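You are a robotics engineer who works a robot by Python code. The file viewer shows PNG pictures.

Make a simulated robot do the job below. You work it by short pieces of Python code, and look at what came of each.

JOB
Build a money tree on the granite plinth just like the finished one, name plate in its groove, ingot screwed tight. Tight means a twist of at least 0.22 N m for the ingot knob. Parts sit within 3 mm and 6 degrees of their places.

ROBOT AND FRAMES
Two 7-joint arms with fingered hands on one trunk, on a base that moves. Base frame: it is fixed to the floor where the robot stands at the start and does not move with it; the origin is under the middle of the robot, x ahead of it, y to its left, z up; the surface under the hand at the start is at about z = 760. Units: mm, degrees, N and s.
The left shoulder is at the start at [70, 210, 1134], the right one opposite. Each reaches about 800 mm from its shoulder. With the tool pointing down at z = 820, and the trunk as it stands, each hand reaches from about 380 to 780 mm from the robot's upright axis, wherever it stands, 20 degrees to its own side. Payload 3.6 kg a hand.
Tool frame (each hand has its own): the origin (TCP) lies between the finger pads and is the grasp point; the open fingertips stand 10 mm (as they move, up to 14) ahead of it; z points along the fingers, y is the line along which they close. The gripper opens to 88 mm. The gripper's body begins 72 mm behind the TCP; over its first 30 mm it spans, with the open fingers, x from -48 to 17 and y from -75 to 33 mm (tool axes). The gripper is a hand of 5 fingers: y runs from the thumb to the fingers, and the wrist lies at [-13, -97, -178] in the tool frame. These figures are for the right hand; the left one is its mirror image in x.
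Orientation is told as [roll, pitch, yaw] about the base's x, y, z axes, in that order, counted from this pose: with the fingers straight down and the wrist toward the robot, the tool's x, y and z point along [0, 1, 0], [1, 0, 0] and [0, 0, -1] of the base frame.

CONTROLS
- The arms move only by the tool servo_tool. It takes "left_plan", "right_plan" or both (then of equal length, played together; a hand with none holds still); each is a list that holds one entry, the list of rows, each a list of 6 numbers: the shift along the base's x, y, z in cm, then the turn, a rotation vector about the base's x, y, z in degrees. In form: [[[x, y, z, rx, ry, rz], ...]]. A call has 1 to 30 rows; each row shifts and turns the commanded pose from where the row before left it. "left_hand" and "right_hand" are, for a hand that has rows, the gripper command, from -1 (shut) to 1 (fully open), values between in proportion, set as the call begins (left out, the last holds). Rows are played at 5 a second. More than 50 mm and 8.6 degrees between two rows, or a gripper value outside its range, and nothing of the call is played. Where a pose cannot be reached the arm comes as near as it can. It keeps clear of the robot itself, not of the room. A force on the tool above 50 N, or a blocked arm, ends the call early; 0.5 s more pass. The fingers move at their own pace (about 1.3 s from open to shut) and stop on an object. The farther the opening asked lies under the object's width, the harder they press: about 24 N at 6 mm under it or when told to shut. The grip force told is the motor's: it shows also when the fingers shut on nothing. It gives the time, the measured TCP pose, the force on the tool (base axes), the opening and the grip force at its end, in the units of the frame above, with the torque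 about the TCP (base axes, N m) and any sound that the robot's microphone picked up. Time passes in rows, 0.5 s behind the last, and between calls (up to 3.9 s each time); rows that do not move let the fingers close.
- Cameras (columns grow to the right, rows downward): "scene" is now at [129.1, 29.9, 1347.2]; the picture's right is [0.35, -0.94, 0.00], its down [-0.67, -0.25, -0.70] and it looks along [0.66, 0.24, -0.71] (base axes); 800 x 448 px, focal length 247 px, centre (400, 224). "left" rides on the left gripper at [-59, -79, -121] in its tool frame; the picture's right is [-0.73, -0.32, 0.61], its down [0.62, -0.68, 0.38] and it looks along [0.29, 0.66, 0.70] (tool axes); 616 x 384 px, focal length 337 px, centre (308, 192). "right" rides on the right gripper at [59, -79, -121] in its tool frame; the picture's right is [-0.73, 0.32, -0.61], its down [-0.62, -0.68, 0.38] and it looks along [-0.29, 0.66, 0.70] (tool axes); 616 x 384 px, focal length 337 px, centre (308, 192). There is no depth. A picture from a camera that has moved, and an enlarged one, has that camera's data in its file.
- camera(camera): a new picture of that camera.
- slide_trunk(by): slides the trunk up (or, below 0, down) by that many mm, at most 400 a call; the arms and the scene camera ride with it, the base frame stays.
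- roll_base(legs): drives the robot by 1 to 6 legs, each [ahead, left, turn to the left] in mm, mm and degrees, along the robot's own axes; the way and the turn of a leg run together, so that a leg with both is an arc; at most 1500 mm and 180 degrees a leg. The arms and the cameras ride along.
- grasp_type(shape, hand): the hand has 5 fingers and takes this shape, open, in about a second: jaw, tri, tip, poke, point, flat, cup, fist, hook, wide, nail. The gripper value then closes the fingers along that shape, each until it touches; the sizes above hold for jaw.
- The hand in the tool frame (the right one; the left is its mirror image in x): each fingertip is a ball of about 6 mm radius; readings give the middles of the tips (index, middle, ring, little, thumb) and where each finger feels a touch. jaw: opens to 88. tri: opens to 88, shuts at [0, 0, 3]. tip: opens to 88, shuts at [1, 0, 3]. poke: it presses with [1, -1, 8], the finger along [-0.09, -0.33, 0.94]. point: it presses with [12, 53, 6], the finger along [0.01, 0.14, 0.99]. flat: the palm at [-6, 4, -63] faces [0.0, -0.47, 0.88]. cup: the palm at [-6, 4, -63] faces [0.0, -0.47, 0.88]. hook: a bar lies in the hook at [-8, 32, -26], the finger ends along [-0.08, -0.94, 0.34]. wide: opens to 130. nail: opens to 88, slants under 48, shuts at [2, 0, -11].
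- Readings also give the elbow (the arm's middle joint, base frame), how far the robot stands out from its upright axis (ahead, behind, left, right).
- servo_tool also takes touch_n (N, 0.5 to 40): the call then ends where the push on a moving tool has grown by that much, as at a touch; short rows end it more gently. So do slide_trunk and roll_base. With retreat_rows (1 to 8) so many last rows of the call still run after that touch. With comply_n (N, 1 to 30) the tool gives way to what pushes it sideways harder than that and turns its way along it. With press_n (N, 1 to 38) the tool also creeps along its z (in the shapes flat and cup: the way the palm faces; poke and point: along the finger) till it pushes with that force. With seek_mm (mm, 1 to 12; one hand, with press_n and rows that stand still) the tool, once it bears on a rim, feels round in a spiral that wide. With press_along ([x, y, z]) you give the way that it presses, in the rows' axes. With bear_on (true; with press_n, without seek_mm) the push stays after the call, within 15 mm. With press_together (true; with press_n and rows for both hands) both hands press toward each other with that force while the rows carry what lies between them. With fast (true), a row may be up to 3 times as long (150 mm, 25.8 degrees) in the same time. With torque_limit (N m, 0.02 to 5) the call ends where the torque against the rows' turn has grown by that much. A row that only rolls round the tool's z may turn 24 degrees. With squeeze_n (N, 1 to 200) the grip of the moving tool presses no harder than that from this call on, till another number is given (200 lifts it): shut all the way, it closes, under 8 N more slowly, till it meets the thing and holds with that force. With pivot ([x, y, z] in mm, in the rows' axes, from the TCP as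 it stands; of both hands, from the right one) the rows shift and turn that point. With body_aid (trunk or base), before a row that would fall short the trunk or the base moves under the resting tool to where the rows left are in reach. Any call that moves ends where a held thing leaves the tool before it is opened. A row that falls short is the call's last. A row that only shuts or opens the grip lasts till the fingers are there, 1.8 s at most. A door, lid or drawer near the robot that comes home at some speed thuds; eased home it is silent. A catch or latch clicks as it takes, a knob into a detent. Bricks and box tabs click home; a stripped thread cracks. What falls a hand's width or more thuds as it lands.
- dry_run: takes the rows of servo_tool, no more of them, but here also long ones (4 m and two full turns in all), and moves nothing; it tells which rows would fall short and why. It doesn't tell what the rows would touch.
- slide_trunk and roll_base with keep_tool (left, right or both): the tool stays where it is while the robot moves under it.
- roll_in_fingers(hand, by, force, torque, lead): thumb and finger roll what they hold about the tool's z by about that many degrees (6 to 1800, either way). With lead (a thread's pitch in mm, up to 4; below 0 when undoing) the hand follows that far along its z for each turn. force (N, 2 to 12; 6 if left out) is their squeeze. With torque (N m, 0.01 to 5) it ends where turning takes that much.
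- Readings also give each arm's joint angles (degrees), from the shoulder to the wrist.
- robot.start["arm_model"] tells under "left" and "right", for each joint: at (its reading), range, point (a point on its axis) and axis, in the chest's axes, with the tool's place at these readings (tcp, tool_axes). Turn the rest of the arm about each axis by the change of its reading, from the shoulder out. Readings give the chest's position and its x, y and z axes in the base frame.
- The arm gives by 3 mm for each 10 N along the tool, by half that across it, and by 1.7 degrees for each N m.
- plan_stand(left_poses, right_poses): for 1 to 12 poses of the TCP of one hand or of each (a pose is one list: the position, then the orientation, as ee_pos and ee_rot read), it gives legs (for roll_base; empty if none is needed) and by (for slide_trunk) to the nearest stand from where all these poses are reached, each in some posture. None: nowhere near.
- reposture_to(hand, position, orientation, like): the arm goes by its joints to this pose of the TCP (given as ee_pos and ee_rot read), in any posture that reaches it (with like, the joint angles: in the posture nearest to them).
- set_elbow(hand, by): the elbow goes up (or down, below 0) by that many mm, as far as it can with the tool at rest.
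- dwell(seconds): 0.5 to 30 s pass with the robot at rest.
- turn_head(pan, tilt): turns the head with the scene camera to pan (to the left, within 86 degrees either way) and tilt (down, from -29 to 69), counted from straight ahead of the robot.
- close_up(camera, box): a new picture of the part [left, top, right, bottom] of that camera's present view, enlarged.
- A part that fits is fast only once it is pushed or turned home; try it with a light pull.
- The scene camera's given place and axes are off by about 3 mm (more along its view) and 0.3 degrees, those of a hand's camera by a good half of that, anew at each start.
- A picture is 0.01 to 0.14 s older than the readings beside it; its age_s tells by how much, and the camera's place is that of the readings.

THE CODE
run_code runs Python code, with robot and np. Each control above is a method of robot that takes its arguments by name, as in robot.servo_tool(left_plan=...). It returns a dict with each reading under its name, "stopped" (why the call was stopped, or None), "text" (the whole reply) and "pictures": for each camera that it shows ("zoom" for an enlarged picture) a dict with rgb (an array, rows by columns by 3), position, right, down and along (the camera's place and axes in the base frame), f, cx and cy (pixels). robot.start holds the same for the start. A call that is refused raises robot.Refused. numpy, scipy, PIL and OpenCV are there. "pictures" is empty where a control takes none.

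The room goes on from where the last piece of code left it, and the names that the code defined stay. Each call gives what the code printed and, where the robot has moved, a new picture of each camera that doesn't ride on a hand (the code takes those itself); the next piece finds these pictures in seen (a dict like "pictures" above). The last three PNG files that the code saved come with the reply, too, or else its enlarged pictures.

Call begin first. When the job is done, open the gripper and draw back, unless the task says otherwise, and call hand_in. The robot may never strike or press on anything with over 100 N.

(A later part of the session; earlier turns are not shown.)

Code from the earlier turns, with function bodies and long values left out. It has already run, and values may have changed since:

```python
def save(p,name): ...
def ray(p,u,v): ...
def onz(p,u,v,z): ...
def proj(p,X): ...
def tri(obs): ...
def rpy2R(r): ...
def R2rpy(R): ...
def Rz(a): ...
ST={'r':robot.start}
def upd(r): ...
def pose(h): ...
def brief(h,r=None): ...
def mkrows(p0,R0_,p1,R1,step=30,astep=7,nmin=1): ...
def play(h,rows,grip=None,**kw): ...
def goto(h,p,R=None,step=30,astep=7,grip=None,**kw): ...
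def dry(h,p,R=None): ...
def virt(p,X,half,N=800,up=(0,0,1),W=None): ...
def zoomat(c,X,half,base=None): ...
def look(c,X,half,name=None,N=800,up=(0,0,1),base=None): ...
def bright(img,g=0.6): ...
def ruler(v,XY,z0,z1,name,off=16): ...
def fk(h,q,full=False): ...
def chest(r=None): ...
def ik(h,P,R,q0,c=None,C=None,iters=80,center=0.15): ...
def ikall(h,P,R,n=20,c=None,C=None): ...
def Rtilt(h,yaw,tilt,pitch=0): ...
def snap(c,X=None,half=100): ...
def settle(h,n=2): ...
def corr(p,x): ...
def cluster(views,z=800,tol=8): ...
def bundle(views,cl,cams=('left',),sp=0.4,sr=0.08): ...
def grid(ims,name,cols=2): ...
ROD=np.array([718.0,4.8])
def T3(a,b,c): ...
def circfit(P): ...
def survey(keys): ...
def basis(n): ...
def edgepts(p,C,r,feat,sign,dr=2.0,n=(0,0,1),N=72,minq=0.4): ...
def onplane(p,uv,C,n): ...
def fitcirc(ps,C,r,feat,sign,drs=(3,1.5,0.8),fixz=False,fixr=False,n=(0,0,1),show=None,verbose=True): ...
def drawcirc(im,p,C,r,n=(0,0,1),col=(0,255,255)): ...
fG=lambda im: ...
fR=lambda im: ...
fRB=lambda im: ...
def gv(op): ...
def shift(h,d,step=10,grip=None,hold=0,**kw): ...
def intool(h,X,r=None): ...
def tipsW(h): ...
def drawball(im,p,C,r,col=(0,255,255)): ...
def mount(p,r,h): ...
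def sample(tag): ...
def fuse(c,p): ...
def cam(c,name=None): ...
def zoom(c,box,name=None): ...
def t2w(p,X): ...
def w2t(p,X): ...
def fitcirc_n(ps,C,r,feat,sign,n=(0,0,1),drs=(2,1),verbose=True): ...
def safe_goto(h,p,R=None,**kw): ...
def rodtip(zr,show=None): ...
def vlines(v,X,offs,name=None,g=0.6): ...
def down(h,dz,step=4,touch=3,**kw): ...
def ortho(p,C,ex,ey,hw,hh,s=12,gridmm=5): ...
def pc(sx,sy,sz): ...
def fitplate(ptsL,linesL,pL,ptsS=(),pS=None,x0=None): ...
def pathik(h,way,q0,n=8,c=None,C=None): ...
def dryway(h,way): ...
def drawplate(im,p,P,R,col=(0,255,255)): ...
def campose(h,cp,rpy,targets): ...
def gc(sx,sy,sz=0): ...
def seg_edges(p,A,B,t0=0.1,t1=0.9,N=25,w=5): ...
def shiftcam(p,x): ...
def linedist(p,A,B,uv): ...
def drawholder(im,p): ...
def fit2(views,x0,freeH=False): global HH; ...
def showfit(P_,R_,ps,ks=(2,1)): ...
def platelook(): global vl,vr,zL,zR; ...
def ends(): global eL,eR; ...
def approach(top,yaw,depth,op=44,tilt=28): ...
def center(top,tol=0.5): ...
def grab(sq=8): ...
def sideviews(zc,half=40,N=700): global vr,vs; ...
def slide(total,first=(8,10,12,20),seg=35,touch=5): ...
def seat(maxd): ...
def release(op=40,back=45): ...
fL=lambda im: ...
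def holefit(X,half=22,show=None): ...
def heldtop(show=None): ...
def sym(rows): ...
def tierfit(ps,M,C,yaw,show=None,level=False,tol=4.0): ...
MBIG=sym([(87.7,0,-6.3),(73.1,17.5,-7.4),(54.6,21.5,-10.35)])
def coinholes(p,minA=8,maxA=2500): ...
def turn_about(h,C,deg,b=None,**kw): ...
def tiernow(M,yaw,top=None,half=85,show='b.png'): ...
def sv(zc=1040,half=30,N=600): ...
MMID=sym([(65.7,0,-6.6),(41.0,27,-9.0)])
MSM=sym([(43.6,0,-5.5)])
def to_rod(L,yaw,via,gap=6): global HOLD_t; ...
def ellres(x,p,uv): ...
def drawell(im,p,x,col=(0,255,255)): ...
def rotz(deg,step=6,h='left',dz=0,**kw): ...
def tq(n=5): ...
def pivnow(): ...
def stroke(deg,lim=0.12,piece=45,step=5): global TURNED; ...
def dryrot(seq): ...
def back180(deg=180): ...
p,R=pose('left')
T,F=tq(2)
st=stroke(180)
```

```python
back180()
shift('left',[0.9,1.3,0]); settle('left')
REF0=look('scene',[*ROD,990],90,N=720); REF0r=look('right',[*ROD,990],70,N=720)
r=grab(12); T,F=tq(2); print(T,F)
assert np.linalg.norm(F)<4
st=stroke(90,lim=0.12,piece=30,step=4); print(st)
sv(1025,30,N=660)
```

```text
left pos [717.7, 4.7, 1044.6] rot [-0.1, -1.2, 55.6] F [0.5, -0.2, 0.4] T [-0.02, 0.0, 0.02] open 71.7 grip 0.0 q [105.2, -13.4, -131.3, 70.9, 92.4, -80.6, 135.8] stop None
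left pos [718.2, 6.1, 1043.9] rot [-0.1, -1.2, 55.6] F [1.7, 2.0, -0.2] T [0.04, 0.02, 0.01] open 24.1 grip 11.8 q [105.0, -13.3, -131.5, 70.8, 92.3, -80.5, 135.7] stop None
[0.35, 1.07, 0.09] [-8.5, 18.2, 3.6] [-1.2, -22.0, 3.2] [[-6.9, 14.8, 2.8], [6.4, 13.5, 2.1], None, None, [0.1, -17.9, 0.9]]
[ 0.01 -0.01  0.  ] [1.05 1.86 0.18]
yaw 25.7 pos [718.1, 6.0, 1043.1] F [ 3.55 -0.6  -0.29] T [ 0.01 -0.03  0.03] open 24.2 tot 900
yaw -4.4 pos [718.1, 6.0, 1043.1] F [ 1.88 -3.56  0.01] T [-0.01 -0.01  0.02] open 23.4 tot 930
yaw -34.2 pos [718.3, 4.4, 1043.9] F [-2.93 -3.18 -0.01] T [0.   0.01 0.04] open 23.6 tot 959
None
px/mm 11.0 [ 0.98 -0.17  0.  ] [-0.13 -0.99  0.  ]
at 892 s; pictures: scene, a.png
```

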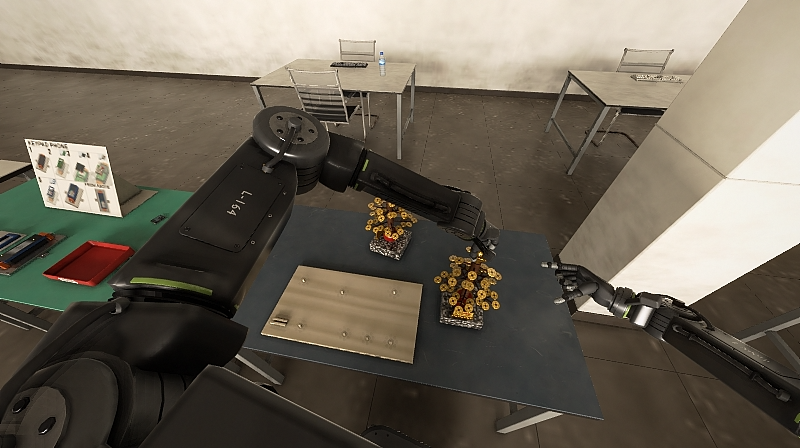

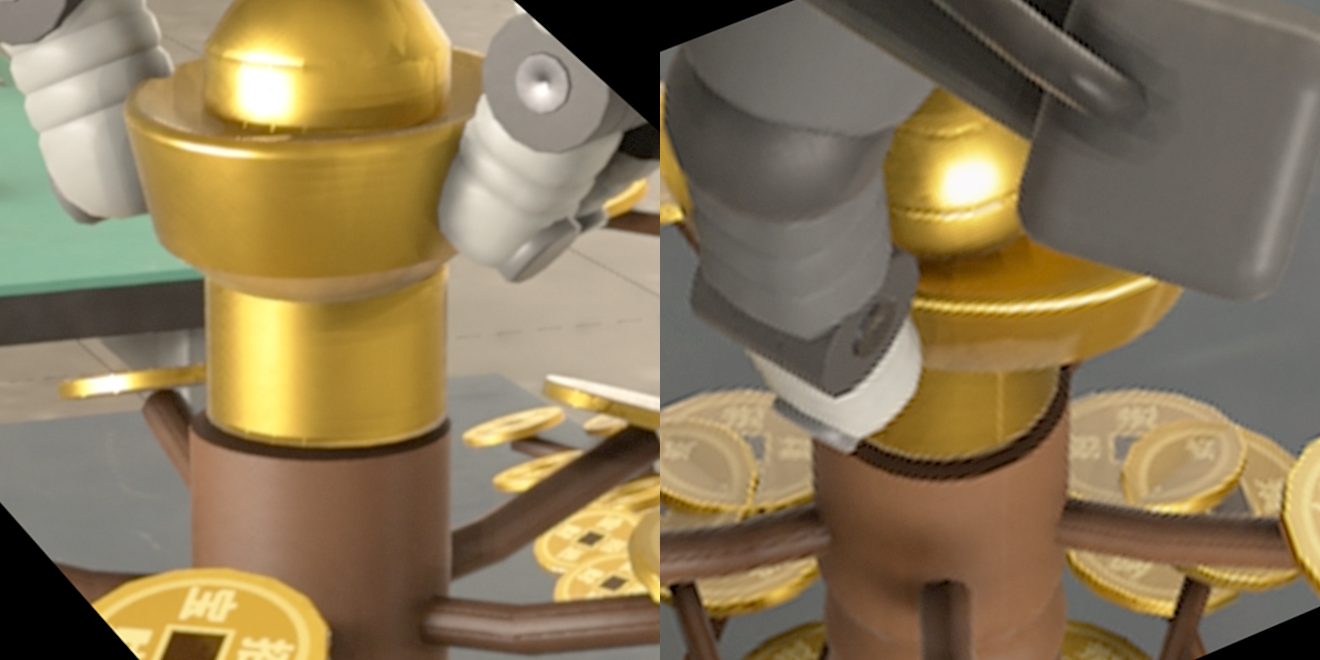

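```python
import cv2
def rview(): return look('right',[*ROD,1005],40,N=640)['rgb']
RV0=rview()
from PIL import Image
Image.fromarray(bright(RV0)).save('a.png')
def tmatch(A,B,box,m=60):
    x0,y0,x1,y1=box
    t=cv2.cvtColor(A[y0:y1,x0:x1],cv2.COLOR_RGB2GRAY).astype(np.float32)
    X0=max(0,x0-m);Y0=max(0,y0-15)
    s=cv2.cvtColor(B[Y0:y1+15,X0:x1+m],cv2.COLOR_RGB2GRAY).astype(np.float32)
    res=cv2.matchTemplate(s,t,cv2.TM_CCOEFF_NORMED); _,v,_,l=cv2.minMaxLoc(res)
    return l[0]+X0-x0,l[1]+Y0-y0,round(v,2)
print(RV0.dtype,RV0.shape)
```

```text
uint8 (640, 640, 3)
at 892 s; pictures: a.png
```

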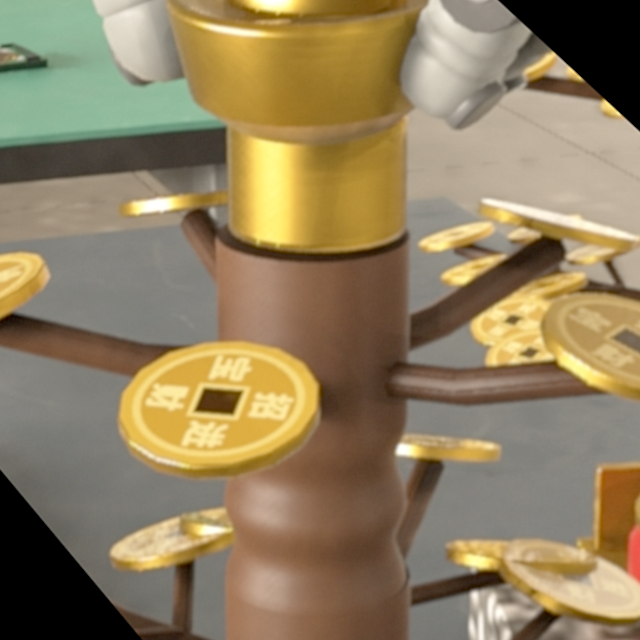

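```python
def drag():
    B=rview(); a=tmatch(RV0,B,(150,355,290,460)); b=tmatch(RV0,B,(115,190,215,225),m=40); c=tmatch(RV0,B,(440,535,600,600),m=40)
    print('   near',a,'far',b,'midtier',c); return a[0]-b[0]
def creep(total,piece=15,lim=0.10,tmax=0.10):
    n=int(round(total/piece))
    for i in range(n):
        st=stroke(piece,lim=lim,piece=piece,step=3)
        d=drag()
        T=ST['r']['left_wrist_torque']
        if st or abs(d)>12: return st or 'drag'
        T,F=tq(2)
        if T[2]>tmax: print('T',T); return 'torque'
print(creep(90))
sv(1025,30,N=660)
```

```text
yaw -49.4 pos [716.8, 4.3, 1043.9] F [-1.25 -3.89  0.14] T [-0.07 -0.03  0.05] open 23.6 tot 974
   near (-4, -1, 0.99) far (-3, -2, 1.0) midtier (-2, -2, 0.98)
yaw -64.5 pos [717.1, 2.8, 1042.5] F [-3.19 -2.46 -0.05] T [0.01 0.01 0.05] open 23.9 tot 989
   near (-1, 0, 0.99) far (-1, 0, 0.99) midtier (-1, 0, 0.96)
yaw -79.4 pos [717.3, 2.1, 1042.4] F [-1.85  0.18  0.21] T [ 0.03 -0.01  0.01] open 24.3 tot 1004
   near (-2, 0, 0.99) far (-2, 0, 1.0) midtier (-2, -1, 0.99)
yaw -94.1 pos [715.9, 3.0, 1043.6] F [-2.77 -1.66  0.11] T [ 0.01 -0.01  0.04] open 24.4 tot 1019
   near (-2, 0, 0.99) far (-2, 0, 0.99) midtier (-1, -1, 0.99)
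yaw -109.2 pos [715.2, 3.5, 1042.5] F [-2.04  1.56  0.26] T [0.01 0.02 0.01] open 24.4 tot 1034
   near (-4, -1, 0.99) far (-4, -1, 0.99) midtier (-2, -1, 0.98)
yaw -124.1 pos [715.0, 3.2, 1043.9] F [-2.58 -0.36 -1.12] T [0.03 0.01 0.06] open 23.3 tot 1049
   near (-2, 0, 0.99) far (-1, -1, 0.99) midtier (-1, -1, 0.98)
None
px/mm 11.0 [ 0.98 -0.17  0.  ] [-0.13 -0.99  0.  ]
at 916 s; pictures: scene, a.png
```

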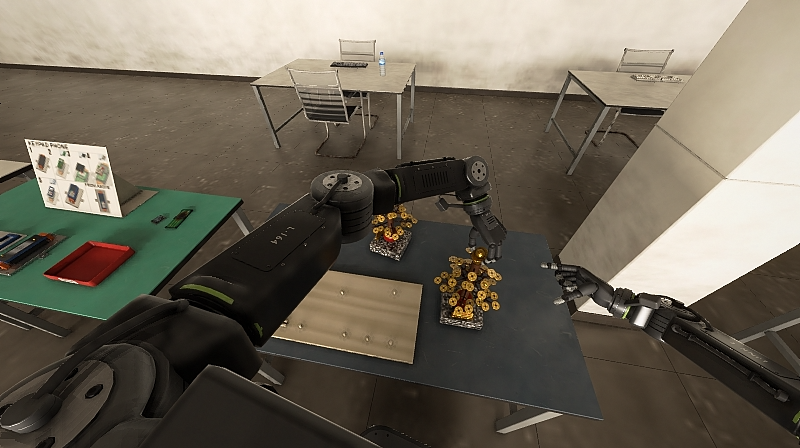

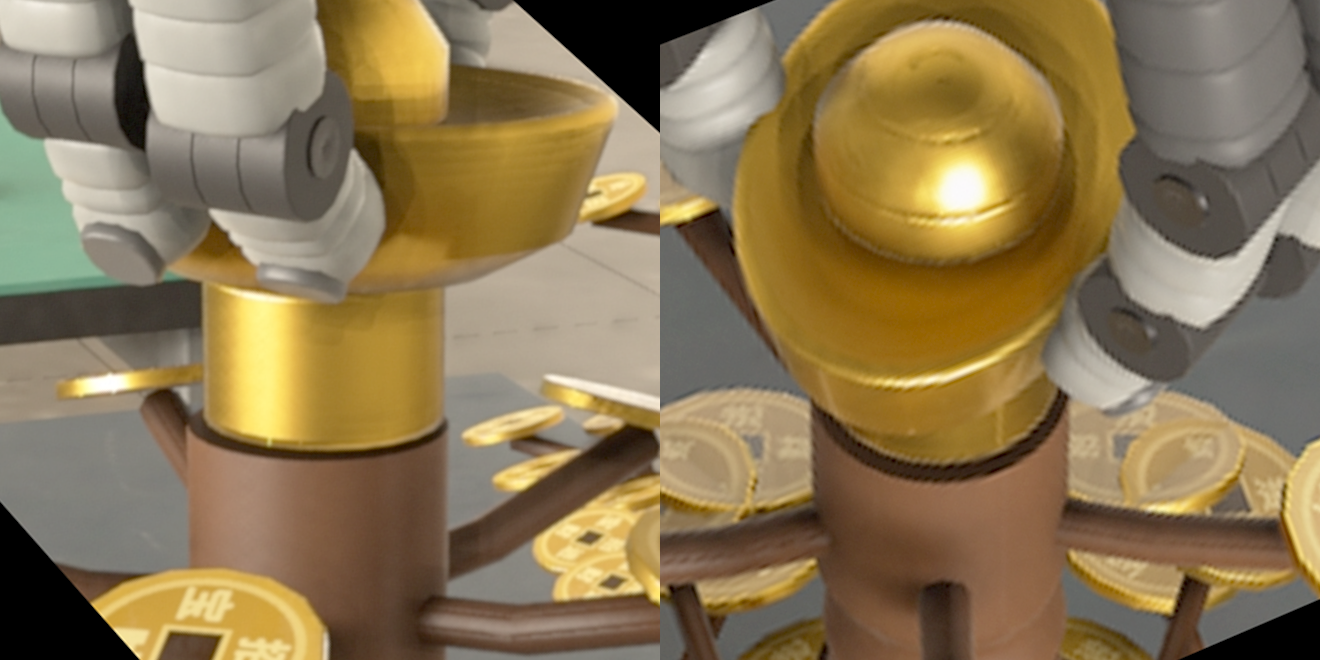

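```python
back180()
shift('left',[1.5,2.0,0]); settle('left')
T0,F0=tq(8); print('free',T0,F0); drag()
r=grab(16); T,F=tq(3); print(T,F)
assert np.linalg.norm(F)<4.5
if np.linalg.norm(F)>1.2: shift('left',np.clip(F*0.15,-0.6,0.6))
print(creep(90))
sv(1025,30,N=660)
```

```text
left pos [714.3, 1.7, 1042.9] rot [-0.2, -1.6, 56.0] F [0.1, 0.0, 0.0] T [0.01, 0.03, 0.01] open 70.1 grip 0.2 q [103.6, -13.8, -131.0, 70.2, 91.1, -81.3, 136.8] stop None
free [0.01 0.   0.01] [-0.07  0.2   0.  ]
   near (-2, 0, 1.0) far (-2, 0, 0.99) midtier (-1, -1, 0.99)
left pos [717.1, 4.1, 1042.8] rot [-0.2, -1.5, 55.9] F [-0.1, 0.3, -0.4] T [-0.02, -0.03, 0.06] open 24.1 grip 16.6 q [103.6, -13.4, -131.1, 70.2, 90.9, -81.1, 136.6] stop None
[0.25, 0.47, -0.15] [-8.3, 18.9, 4.6] [0.2, -20.2, 3.1] [[-8.6, 16.0, 2.8], [6.3, 14.6, 3.4], None, None, [0.0, -16.7, 2.3]]
[-0.   -0.02  0.02] [-0.08  0.83 -0.18]
yaw 40.8 pos [717.1, 3.7, 1042.9] F [1.09 2.54 0.15] T [0.01 0.   0.04] open 23.8 tot 1064
   near (0, -3, 0.99) far (-1, -2, 1.0) midtier (0, -2, 0.99)
yaw 25.8 pos [717.0, 4.1, 1042.7] F [ 1.41 -1.33  0.09] T [0.03 0.01 0.03] open 23.7 tot 1079
   near (-3, 0, 0.99) far (-2, 0, 0.99) midtier (-1, -1, 0.96)
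yaw 10.9 pos [717.1, 3.9, 1043.0] F [-0.34 -0.54 -3.33] T [0.01 0.01 0.04] open 23.4 tot 1094
   near (-4, -1, 0.99) far (-2, -1, 0.99) midtier (-2, -2, 0.98)
yaw -4.1 pos [717.7, 4.0, 1042.7] F [-0.72  1.56 -0.12] T [0.01 0.01 0.04] open 23.2 tot 1109
   near (-3, -1, 0.99) far (-2, -1, 0.99) midtier (-1, -1, 0.96)
yaw -19.1 pos [717.4, 4.0, 1042.8] F [-1.14 -0.5  -1.41] T [0.04 0.02 0.04] open 23.1 tot 1124
   near (-3, 0, 1.0) far (-2, 0, 0.99) midtier (-1, 0, 0.95)
yaw -33.8 pos [717.5, 4.2, 1042.8] F [-1.11  1.39 -1.25] T [-0.01 -0.01  0.03] open 23.2 tot 1139
   near (-3, -7, 0.99) far (-1, -7, 0.99) midtier (0, -7, 0.95)
None
px/mm 11.0 [ 0.99 -0.17  0.  ] [-0.13 -0.99  0.  ]
at 960 s; pictures: scene, a.png
```

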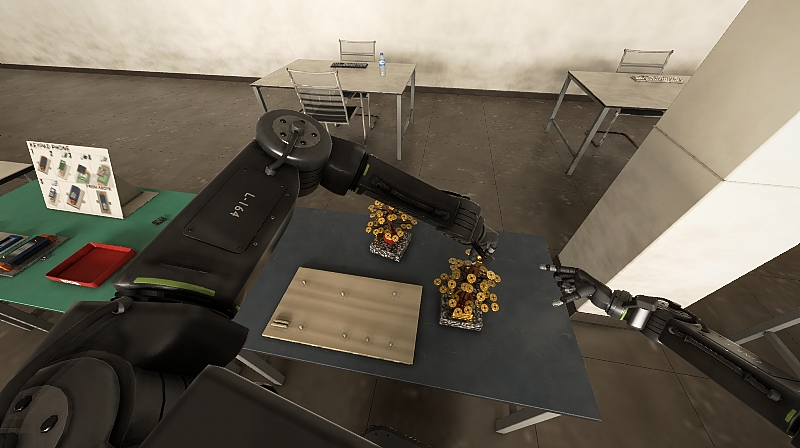

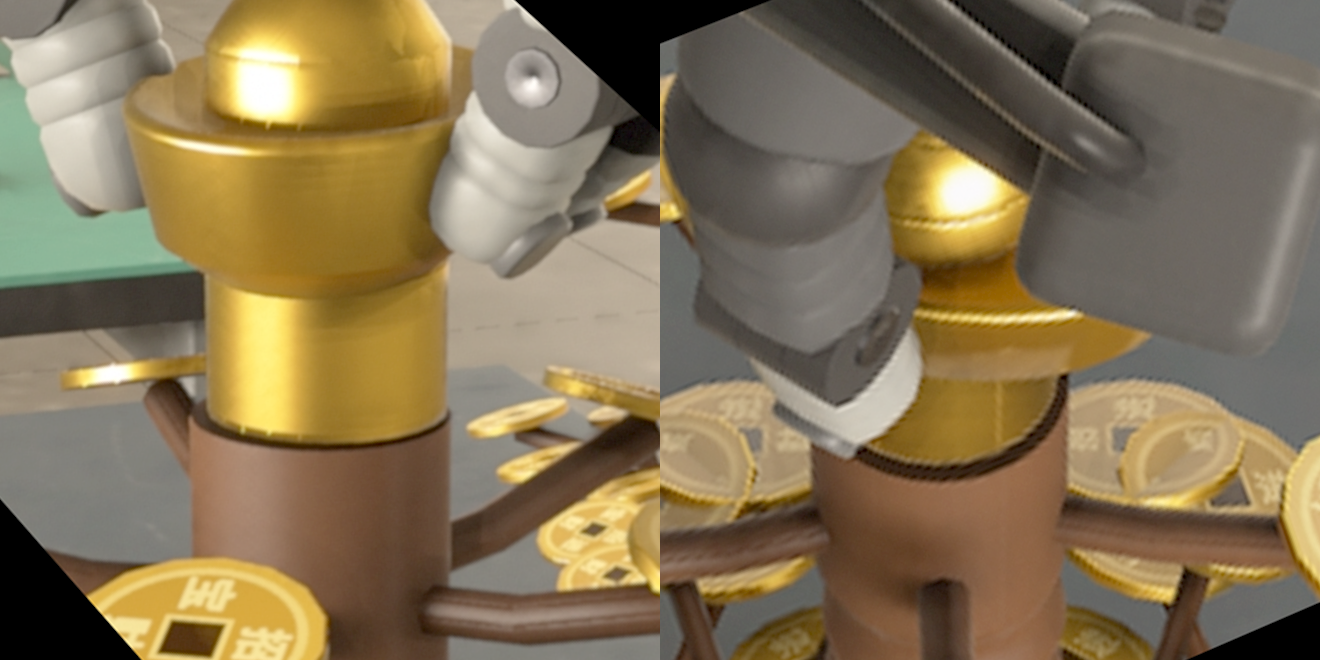

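```python
print(creep(90))
sv(1025,30,N=660)
```

```text
yaw -49.3 pos [716.2, 4.6, 1042.9] F [ 0.15 -0.61 -1.3 ] T [-0.03 -0.03  0.05] open 22.4 tot 1154
   near (-2, -8, 1.0) far (0, -8, 0.99) midtier (0, -8, 0.98)
yaw -64.0 pos [716.7, 4.7, 1042.8] F [ 0.17 -0.36 -1.23] T [-0.03 -0.01  0.06] open 22.8 tot 1168
   near (-2, -8, 1.0) far (-1, -8, 0.99) midtier (0, -8, 0.97)
yaw -79.2 pos [716.6, 4.5, 1042.8] F [-0.84  1.58 -0.96] T [ 0.   -0.01  0.01] open 22.6 tot 1184
   near (-2, -8, 0.99) far (-1, -8, 0.99) midtier (-1, -8, 0.98)
yaw -94.2 pos [715.5, 5.8, 1042.2] F [-1.38 -0.62 -1.35] T [-0.01  0.    0.03] open 23.2 tot 1199
   near (-2, -8, 0.99) far (-1, -8, 0.99) midtier (-1, -8, 0.98)
yaw -109.4 pos [715.4, 5.9, 1041.9] F [-2.56  0.87 -0.18] T [-0.04  0.01  0.04] open 23.5 tot 1214
   near (0, -7, 0.99) far (0, -7, 0.99) midtier (1, -7, 0.98)
yaw -124.2 pos [716.3, 5.8, 1042.9] F [-2.25 -0.33 -0.57] T [-0.04  0.04  0.04] open 23.5 tot 1229
   near (-1, -8, 0.99) far (-1, -8, 0.99) midtier (-1, -8, 0.98)
None
px/mm 11.0 [ 0.99 -0.17  0.  ] [-0.13 -0.99  0.  ]
at 983 s; pictures: scene, a.png
```

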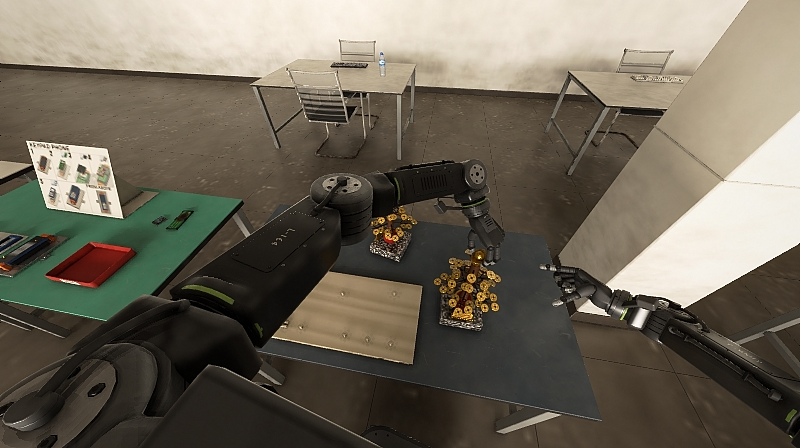

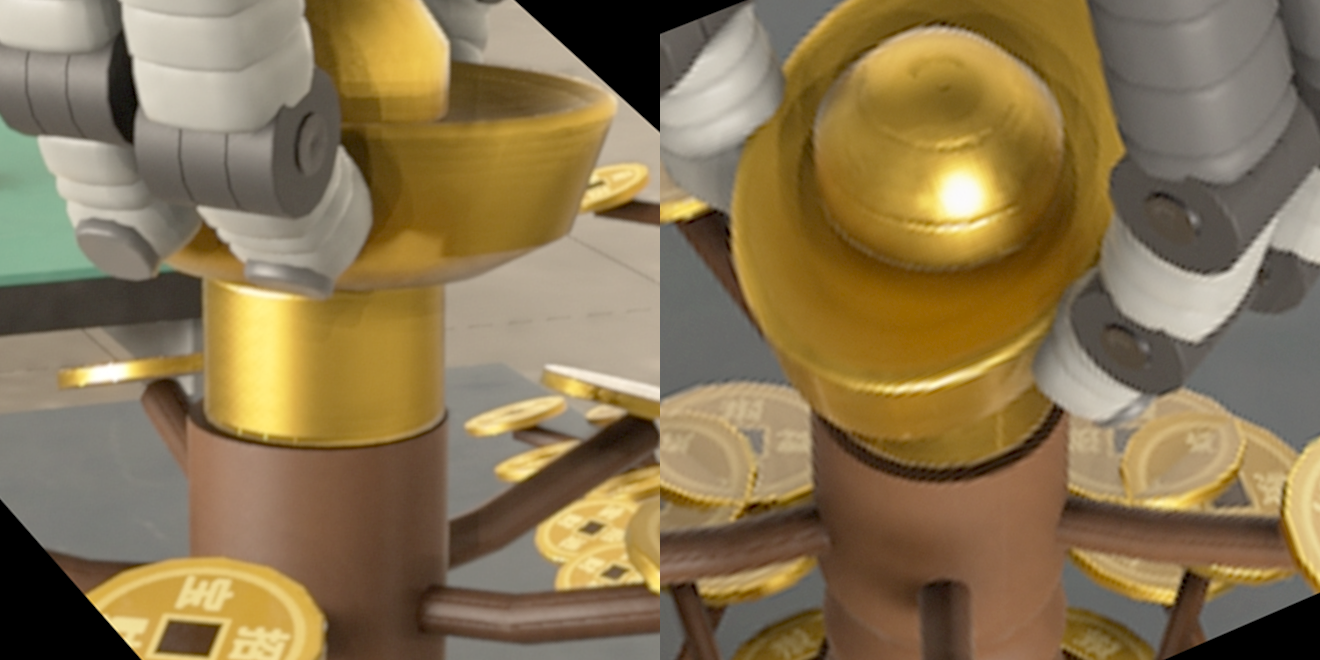

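```python
back180()
shift('left',[1.5,1.0,0]); settle('left')
RV0=rview()
r=grab(16); T,F=tq(3); print(T,F)
assert np.linalg.norm(F)<4.5
if np.linalg.norm(F)>1.2: shift('left',np.clip(F*0.15,-0.6,0.6))
print(creep(90))
sv(1025,30,N=660)
```

```text
left pos [714.1, 3.9, 1043.3] rot [-0.2, -1.3, 55.7] F [0.3, 0.9, -0.1] T [0.02, -0.02, 0.03] open 72.1 grip 0.0 q [104.3, -13.5, -131.4, 71.2, 91.5, -80.6, 136.9] stop None
left pos [716.1, 6.0, 1042.0] rot [-0.1, -1.3, 56.1] F [-0.1, -1.6, 0.1] T [-0.02, 0.03, -0.05] open 24.1 grip 16.2 q [104.0, -13.3, -131.5, 70.7, 91.5, -80.7, 136.7] stop None
[-0.13, 0.12, -0.02] [-7.1, 18.6, 3.2] [0.0, -20.0, 1.0] [[-6.6, 15.1, 2.0], [6.7, 12.6, 1.9], None, None, [0.4, -17.4, 2.4]]
[-0.01 -0.   -0.01] [-0.51 -1.54 -0.05]
yaw 40.9 pos [716.5, 5.7, 1042.4] F [-0.43  0.72 -2.2 ] T [ 0.02 -0.03  0.04] open 23.9 tot 1244
   near (1, -3, 0.99) far (2, -2, 0.99) midtier (2, -1, 0.98)
yaw 25.9 pos [716.1, 6.0, 1042.2] F [ 1.11 -0.26 -0.35] T [0.03 0.01 0.04] open 24.0 tot 1259
   near (-1, -1, 0.99) far (0, 0, 0.99) midtier (0, 0, 0.97)
yaw 10.8 pos [716.5, 5.7, 1042.4] F [-1.23  1.68 -2.73] T [ 0.   -0.05  0.06] open 23.4 tot 1274
   near (-1, 0, 1.0) far (0, 0, 0.99) midtier (0, 0, 0.98)
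yaw -4.0 pos [716.5, 5.9, 1042.0] F [ 1.56  2.09 -0.03] T [ 0.01 -0.04  0.04] open 23.9 tot 1289
   near (-2, -1, 1.0) far (0, -1, 0.99) midtier (-1, -1, 0.98)
yaw -19.0 pos [716.5, 5.4, 1041.0] F [-0.54  1.82  0.07] T [0.   0.01 0.06] open 23.7 tot 1304
   near (-1, 7, 0.99) far (8, 7, 0.99) midtier (8, 9, 0.97)
yaw -34.0 pos [716.1, 5.8, 1040.9] F [3.02 0.17 0.06] T [ 0.01 -0.01  0.02] open 24.1 tot 1319
   near (-4, 8, 0.99) far (9, 7, 0.99) midtier (7, 9, 0.96)
drag
px/mm 11.0 [ 0.99 -0.17  0.  ] [-0.14 -0.99  0.  ]
at 1022 s; pictures: scene, a.png
```

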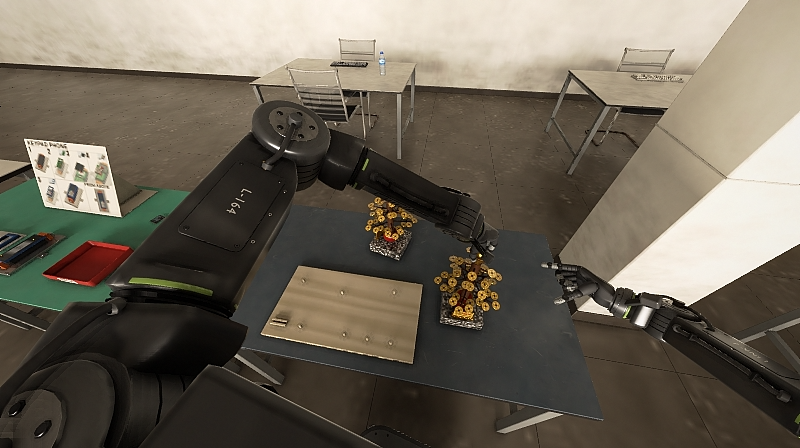

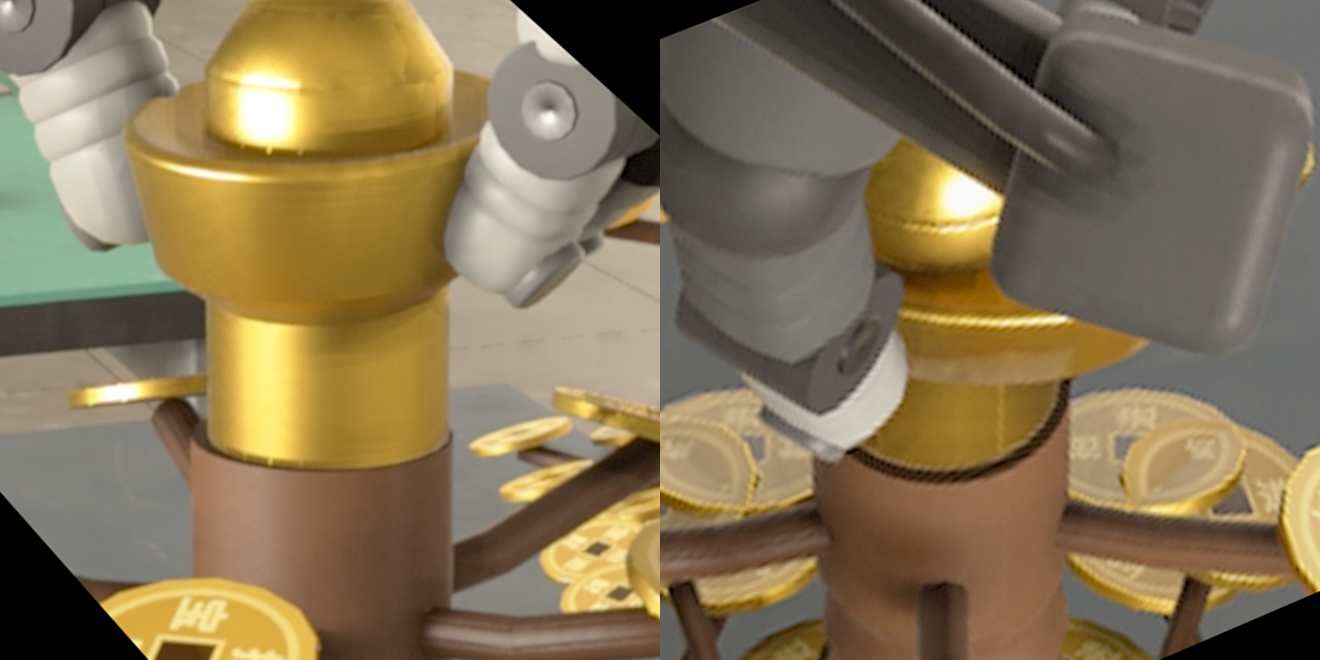

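```python
N1=look('scene',[*ROD,990],90,N=720); N1r=look('right',[*ROD,990],70,N=720)
grid([bright(REF0['rgb']),bright(N1['rgb'])],'a.png'); grid([bright(REF0r['rgb']),bright(N1r['rgb'])],'b.png')
print(REF0r['position'],N1r['position'],REF0['position'],N1['position'])
L=cam('left'); Image.fromarray(bright(L['rgb'])).save('c.png')
```

```text
[ 667.3 -280.2 1102.8] [ 669.  -281.4 1102. ] [ 301.6   60.6 1527.6] [ 303.3   61.6 1527.1]
at 1022 s; pictures: a.png, b.png, c.png
```

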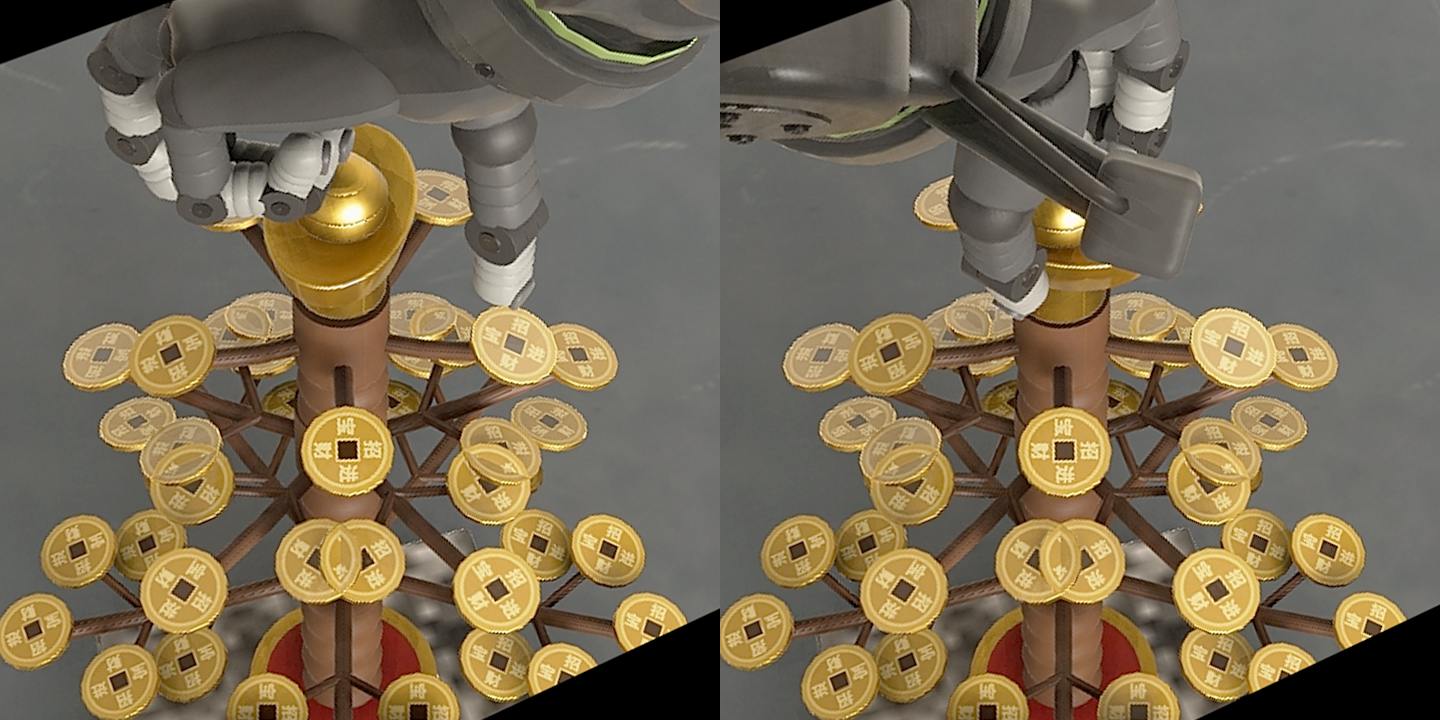

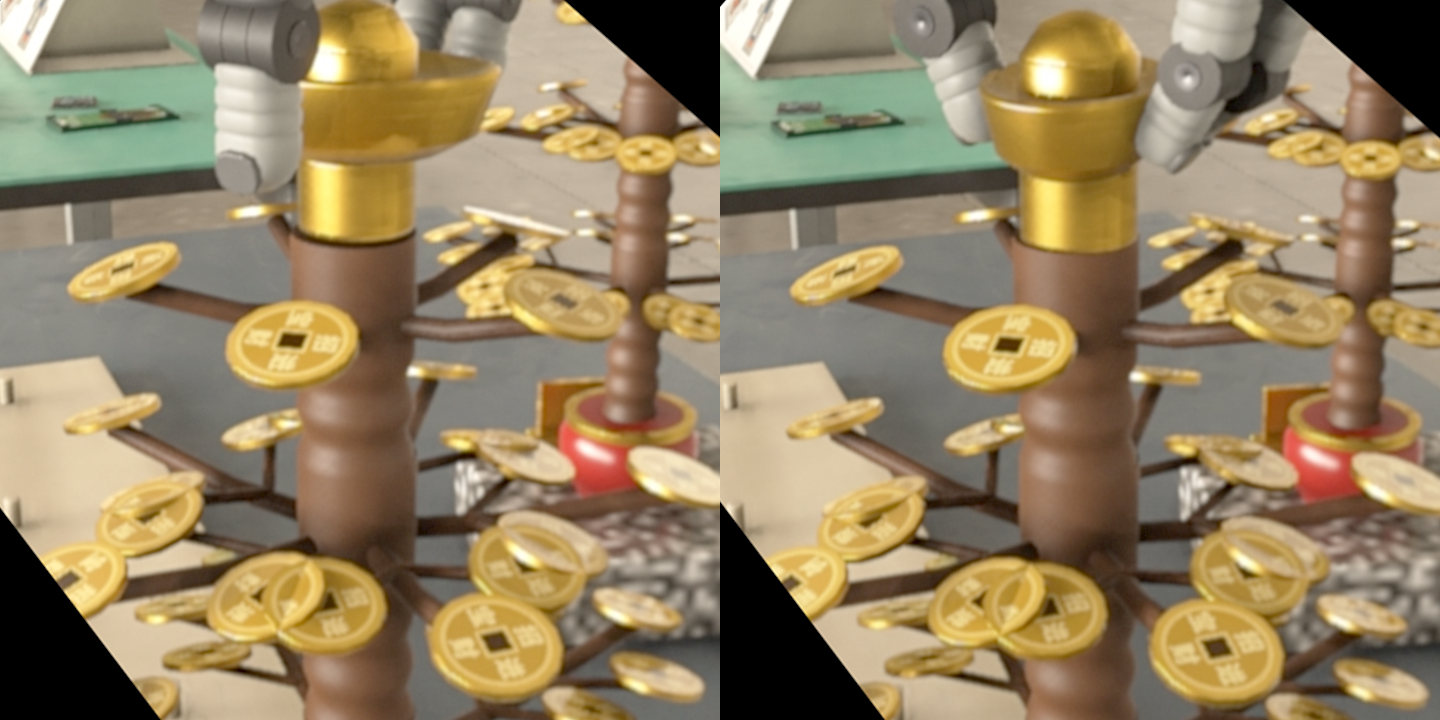

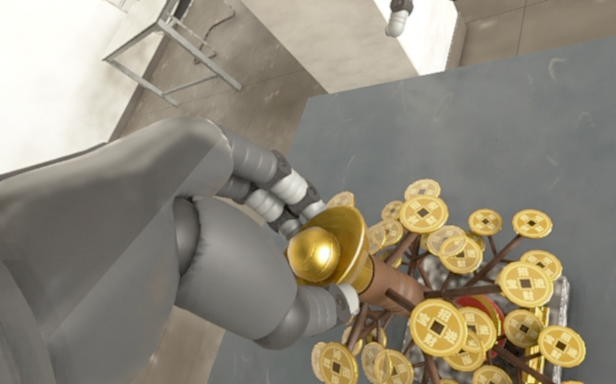

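```python
def gauge():
    B=look('scene',[*ROD,990],90,N=720)['rgb']; A=REF0['rgb']
    def m(box):
        return tmatch(A,B,box,m=40)
    s=m((315,418,380,485)); mi=m((285,528,400,592)); big=m((85,652,150,705)); big2=m((580,520,645,580)); pot=m((255,640,300,680))
    print('   small',s,'mid',mi,'big',big,big2,'pot',pot); return s[0]
gauge()
def creep2(total,piece=10,lim=0.10,tmax=0.10,dmax=14):
    for i in range(int(round(total/piece))):
        st=stroke(piece,lim=lim,piece=piece,step=2.5)
        d=gauge()
        if st or abs(d)>dmax: return st or 'drag'
        T,F=tq(3)
        if T[2]>tmax: print('T',T); return 'torque'
print(creep2(60))
sv(1025,30,N=660)
```

```text
small (-3, 1, 0.96) mid (0, 0, 0.94) big (0, 0, 0.97) (0, 0, 0.97) pot (0, 0, 0.99)
yaw -44.0 pos [717.1, 6.6, 1041.0] F [-1.46  0.71  0.27] T [0.03 0.03 0.05] open 24.3 tot 1329
   small (-4, 1, 0.89) mid (-1, 0, 0.93) big (0, 0, 0.96) (0, 0, 0.97) pot (0, 0, 0.99)
yaw -54.0 pos [717.4, 6.8, 1041.2] F [-1.78 -1.54 -2.67] T [0.01 0.04 0.04] open 23.9 tot 1339
   small (-8, 1, 0.92) mid (-4, 0, 0.89) big (-1, -2, 0.92) (-1, 0, 0.95) pot (-1, -1, 0.99)
yaw -64.1 pos [716.8, 6.3, 1041.1] F [ 3.42 -0.2   0.16] T [-0.01  0.01  0.07] open 24.1 tot 1349
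   small (-10, 3, 0.87) mid (-5, 1, 0.85) big (-2, -2, 0.92) (0, 2, 0.96) pot (-1, -1, 0.98)
yaw -73.9 pos [717.5, 5.7, 1040.7] F [ 3.54 -0.64 -0.01] T [0.04 0.01 0.07] open 23.3 tot 1359
   small (-14, 2, 0.8) mid (-8, 0, 0.8) big (-3, -4, 0.92) (0, 3, 0.97) pot (-1, -1, 0.97)
yaw -83.9 pos [717.0, 6.1, 1041.8] F [ 3.82  0.24 -0.65] T [ 0.01 -0.01  0.08] open 23.8 tot 1369
   small (-18, 4, 0.76) mid (-12, 2, 0.73) big (-4, -6, 0.91) (1, 5, 0.96) pot (-1, -1, 0.96)
drag
px/mm 11.0 [ 0.99 -0.17  0.  ] [-0.14 -0.99  0.  ]
at 1042 s; pictures: scene, a.png
```

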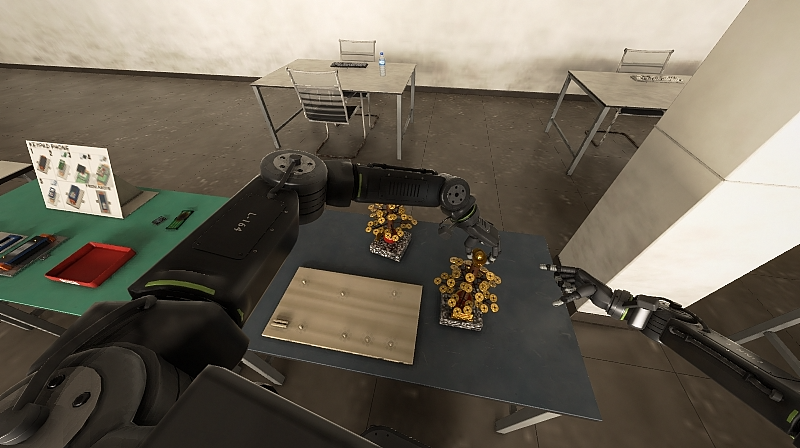

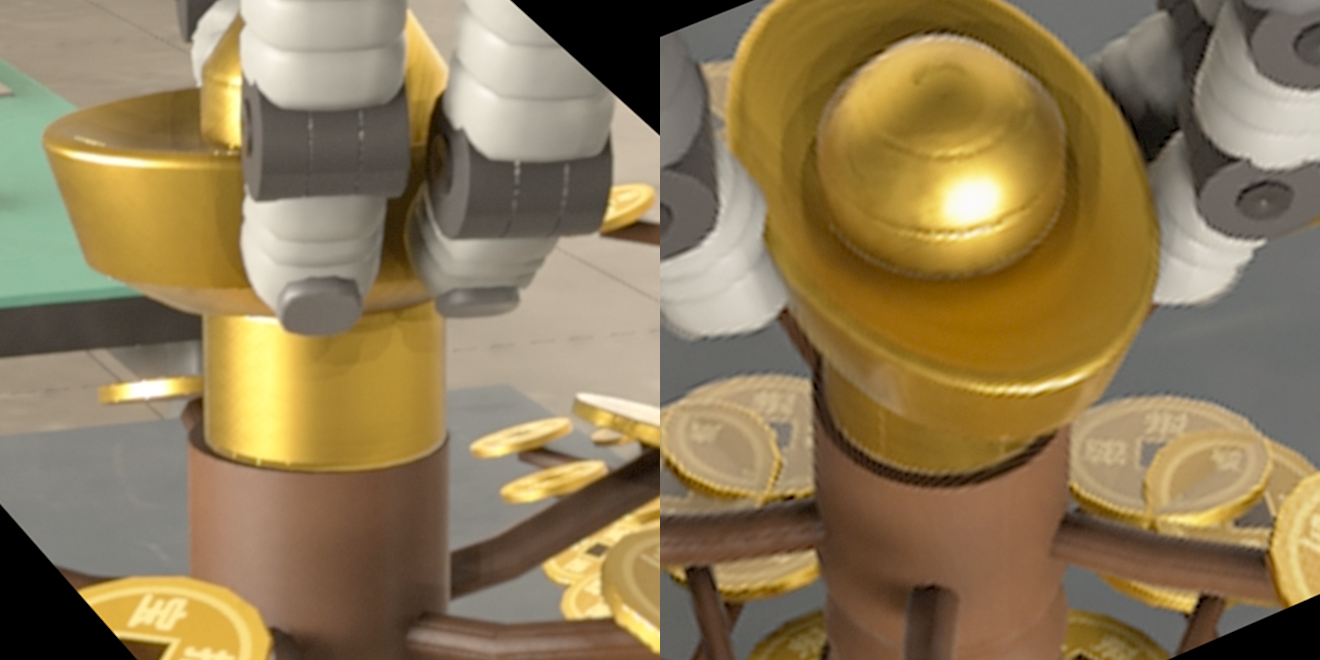

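```python
print('held',tq(6))
YAW_ING=ST['r']['left_ee_rot'][2]; P_ING=pose('left')[0].copy(); print(YAW_ING,P_ING)
r=play('left',[[0.]*6]*6,grip=gv(70)); print(r.get('left_touch')); print('free',tq(4)); gauge()
for n,M in [('sm',MSM),('mid',MMID),('big',MBIG)]:
    print(n, np.round(np.array(M),1) if not isinstance(M,dict) else M)
```

```text
held (array([ 0.  , -0.02,  0.06]), array([ 2.71, -0.19, -0.07]))
-83.9 [ 716.6    6.6 1040.8]
None
free (array([ 0.01,  0.  , -0.01]), array([-0.06,  0.14,  0.12]))
   small (-22, 2, 0.72) mid (-16, 1, 0.68) big (-5, -8, 0.91) (0, 7, 0.94) pot (-1, -2, 0.93)
sm [[ 43.6   0.   -5.5]
 [ 13.5  41.5  -5.5]
 [-35.3  25.6  -5.5]
 [-35.3 -25.6  -5.5]
 [ 13.5 -41.5  -5.5]]
mid [[ 65.7   0.   -6.6]
 [ 20.3  62.5  -6.6]
 [-53.2  38.6  -6.6]
 [-53.2 -38.6  -6.6]
 [ 20.3 -62.5  -6.6]
 [ 36.5  18.6  -9. ]
 [ 36.5 -18.6  -9. ]
 [ -6.4  40.5  -9. ]
 [ 29.   29.   -9. ]
 [-40.5   6.4  -9. ]
 [-18.6  36.5  -9. ]
 [-18.6 -36.5  -9. ]
 [-40.5  -6.4  -9. ]
 [ 29.  -29.   -9. ]
 [ -6.4 -40.5  -9. ]]
big [[ 87.7   0.   -6.3]
 [ 27.1  83.4  -6.3]
 [-71.   51.5  -6.3]
 [-71.  -51.5  -6.3]
 [ 27.1 -83.4  -6.3]
 [ 69.7  22.   -7.4]
 [ 69.7 -22.   -7.4]
 [  0.6  73.1  -7.4]
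 [ 42.4  59.5  -7.4]
 [-69.3  23.2  -7.4]
 [-43.5  58.8  -7.4]
 [-43.5 -58.8  -7.4]
 [-69.3 -23.2  -7.4]
 [ 42.4 -59.5  -7.4]
 [  0.6 -73.1  -7.4]
 [ 50.8  20.  -10.4]
 [ 50.8 -20.  -10.4]
 [ -3.3  54.5 -10.4]
 [ 34.7  42.1 -10.4]
 [-52.9  13.7 -10.4]
 [-29.3  46.  -10.4]
 [-29.3 -46.  -10.4]
 [-52.9 -13.7 -10.4]
 [ 34.7 -42.1 -10.4]
 [ -3.3 -54.5 -10.4]]
at 1050 s; pictures: scene, 1834_zoom.png
```

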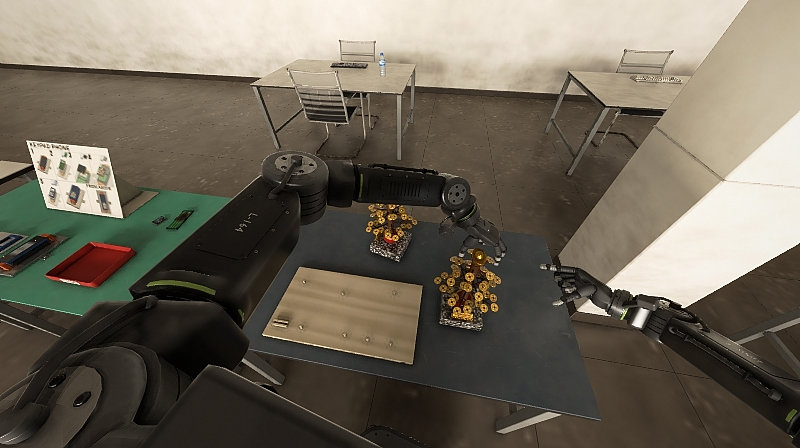

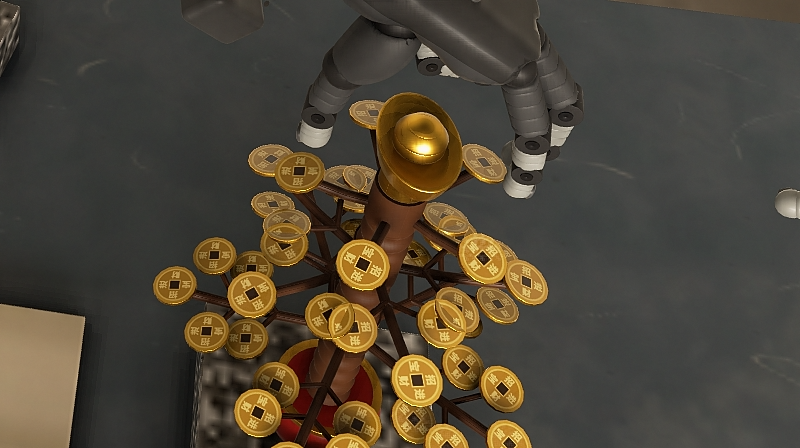

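```python
def tiers(show=None,guess=None):
    global TY
    zz=zoomat('scene',[*ROD,965],110)
    out=[]
    for M,z,y in zip((MSM,MMID,MBIG),(1017,972,911.5),guess or TY):
        out.append(tierfit([zz],M,np.array([*ROD,z]),y,level=True,show=show if M is MMID else None))
    TY=[o[5] for o in out]; return out
TY=[24.5,61.5,26.7]
o=tiers('b.png')
upd(robot.dwell(seconds=6)); gauge(); o=tiers('b.png')
```

```text
tier [ 718.55    9.47 1016.78] tilt rx,ry [0. 0.] yaw mod 72: 23.7 n 5 mad 0.06

tier [716.88  10.16 974.36] tilt rx,ry [ 0. -0.] yaw mod 72: 59.2 n 13 mad 0.43

tier [720.21   9.2  911.1 ] tilt rx,ry [ 0.01 -0.  ] yaw mod 72: 26.2 n 19 mad 0.08
   small (-22, 2, 0.72) mid (-16, 1, 0.68) big (-5, -8, 0.91) (0, 7, 0.94) pot (-1, -2, 0.93)

tier [ 718.55    9.47 1016.76] tilt rx,ry [0. 0.] yaw mod 72: 23.7 n 5 mad 0.07

tier [716.87  10.16 974.37] tilt rx,ry [ 0. -0.] yaw mod 72: 59.2 n 13 mad 0.43

tier [720.21   9.2  911.12] tilt rx,ry [ 0. -0.] yaw mod 72: 26.2 n 19 mad 0.07
at 1056 s; pictures: scene, b.png
```

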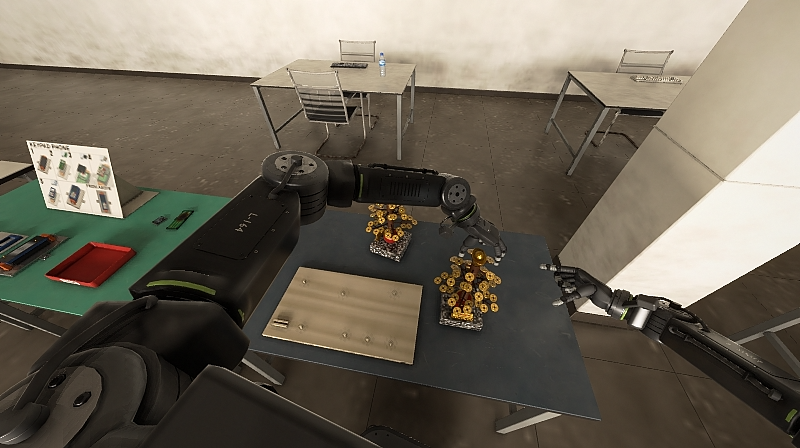

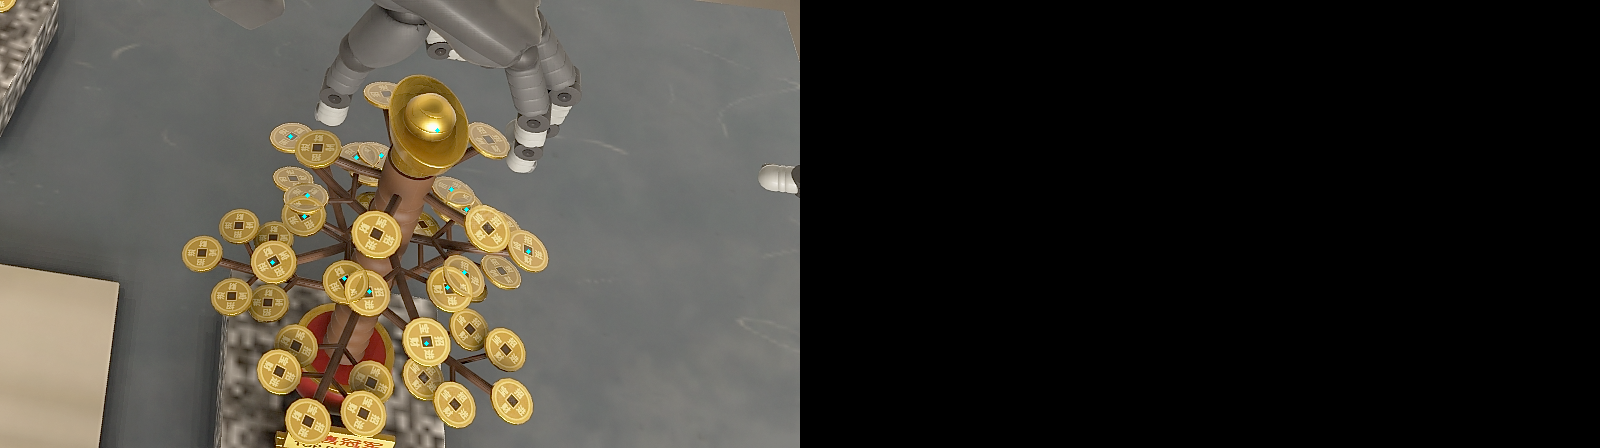

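```python
r=shift('left',[0,0,32],step=6,touch_n=4); assert not r['stopped']
r=play('left',[[0.]*6]*4,grip=gv(48)); brief('left')
r=upd(robot.grasp_type(shape='tri',hand='right')); print(r['right_fingertips'],r['right_opening'])
RR=Rtilt('right',34,78); print(np.round(RR,2))
def coinA(yaw): 
    a=np.radians(yaw-72); return np.array([ROD[0]+43.6*np.cos(a),ROD[1]+43.6*np.sin(a),1011.5]),np.array([np.cos(a),np.sin(a),0]),np.array([-np.sin(a),np.cos(a),0])
ft=np.array(r['right_fingertips']); TIP_t=(ft[0]+ft[1])/2; print(TIP_t)
C,er,et=coinA(23.7)
tipgoal=C-et*24+er*45+[0,0,9]
P=tipgoal-RR@TIP_t; print(tipgoal,P)
print(dry('right',P,RR)['text'][:400])
print(dry('right',C-et*15-er*3-RR@TIP_t,RR)['text'][:400])
```

```text
left pos [717.2, 6.1, 1072.9] rot [-0.5, -1.4, -83.9] F [0.4, -0.4, -0.7] T [-0.04, 0.0, -0.03] open 48.6 grip 0.0 q [89.0, 21.5, -101.8, 78.3, 115.4, -45.3, -39.1] stop None
[[6.5, 50.5, 1.9], [-7.1, 45.1, 3.6], [-21.4, -5.4, -46.1], [-32.0, -7.4, -52.4], [0.3, -50.4, 1.3]] 85.0
[[-0.12  0.83 -0.55]
 [ 0.17  0.56  0.81]
 [ 0.98  0.   -0.21]]
[-0.3  47.8   2.75]
[ 759.02  -77.32 1020.5 ] [ 720.86 -106.23 1021.37]
every row is in reach
right fingertips at the last pose, as now bent (base frame): [[762.0, -75.0, 1029.0], [759.0, -78.0, 1015.0], [745.0, -150.0, 1012.0], [748.0, -158.0, 1003.0], [680.0, -133.0, 1022.0]]
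every row is in reach
right fingertips at the last pose, as now bent (base frame): [[736.0, -34.0, 1020.0], [734.0, -37.0, 1006.0], [719.0, -109.0, 1003.0], [723.0, -116.0, 994.0], [655.0, -92.0, 1013.0]]
at 1060 s; pictures: scene
```

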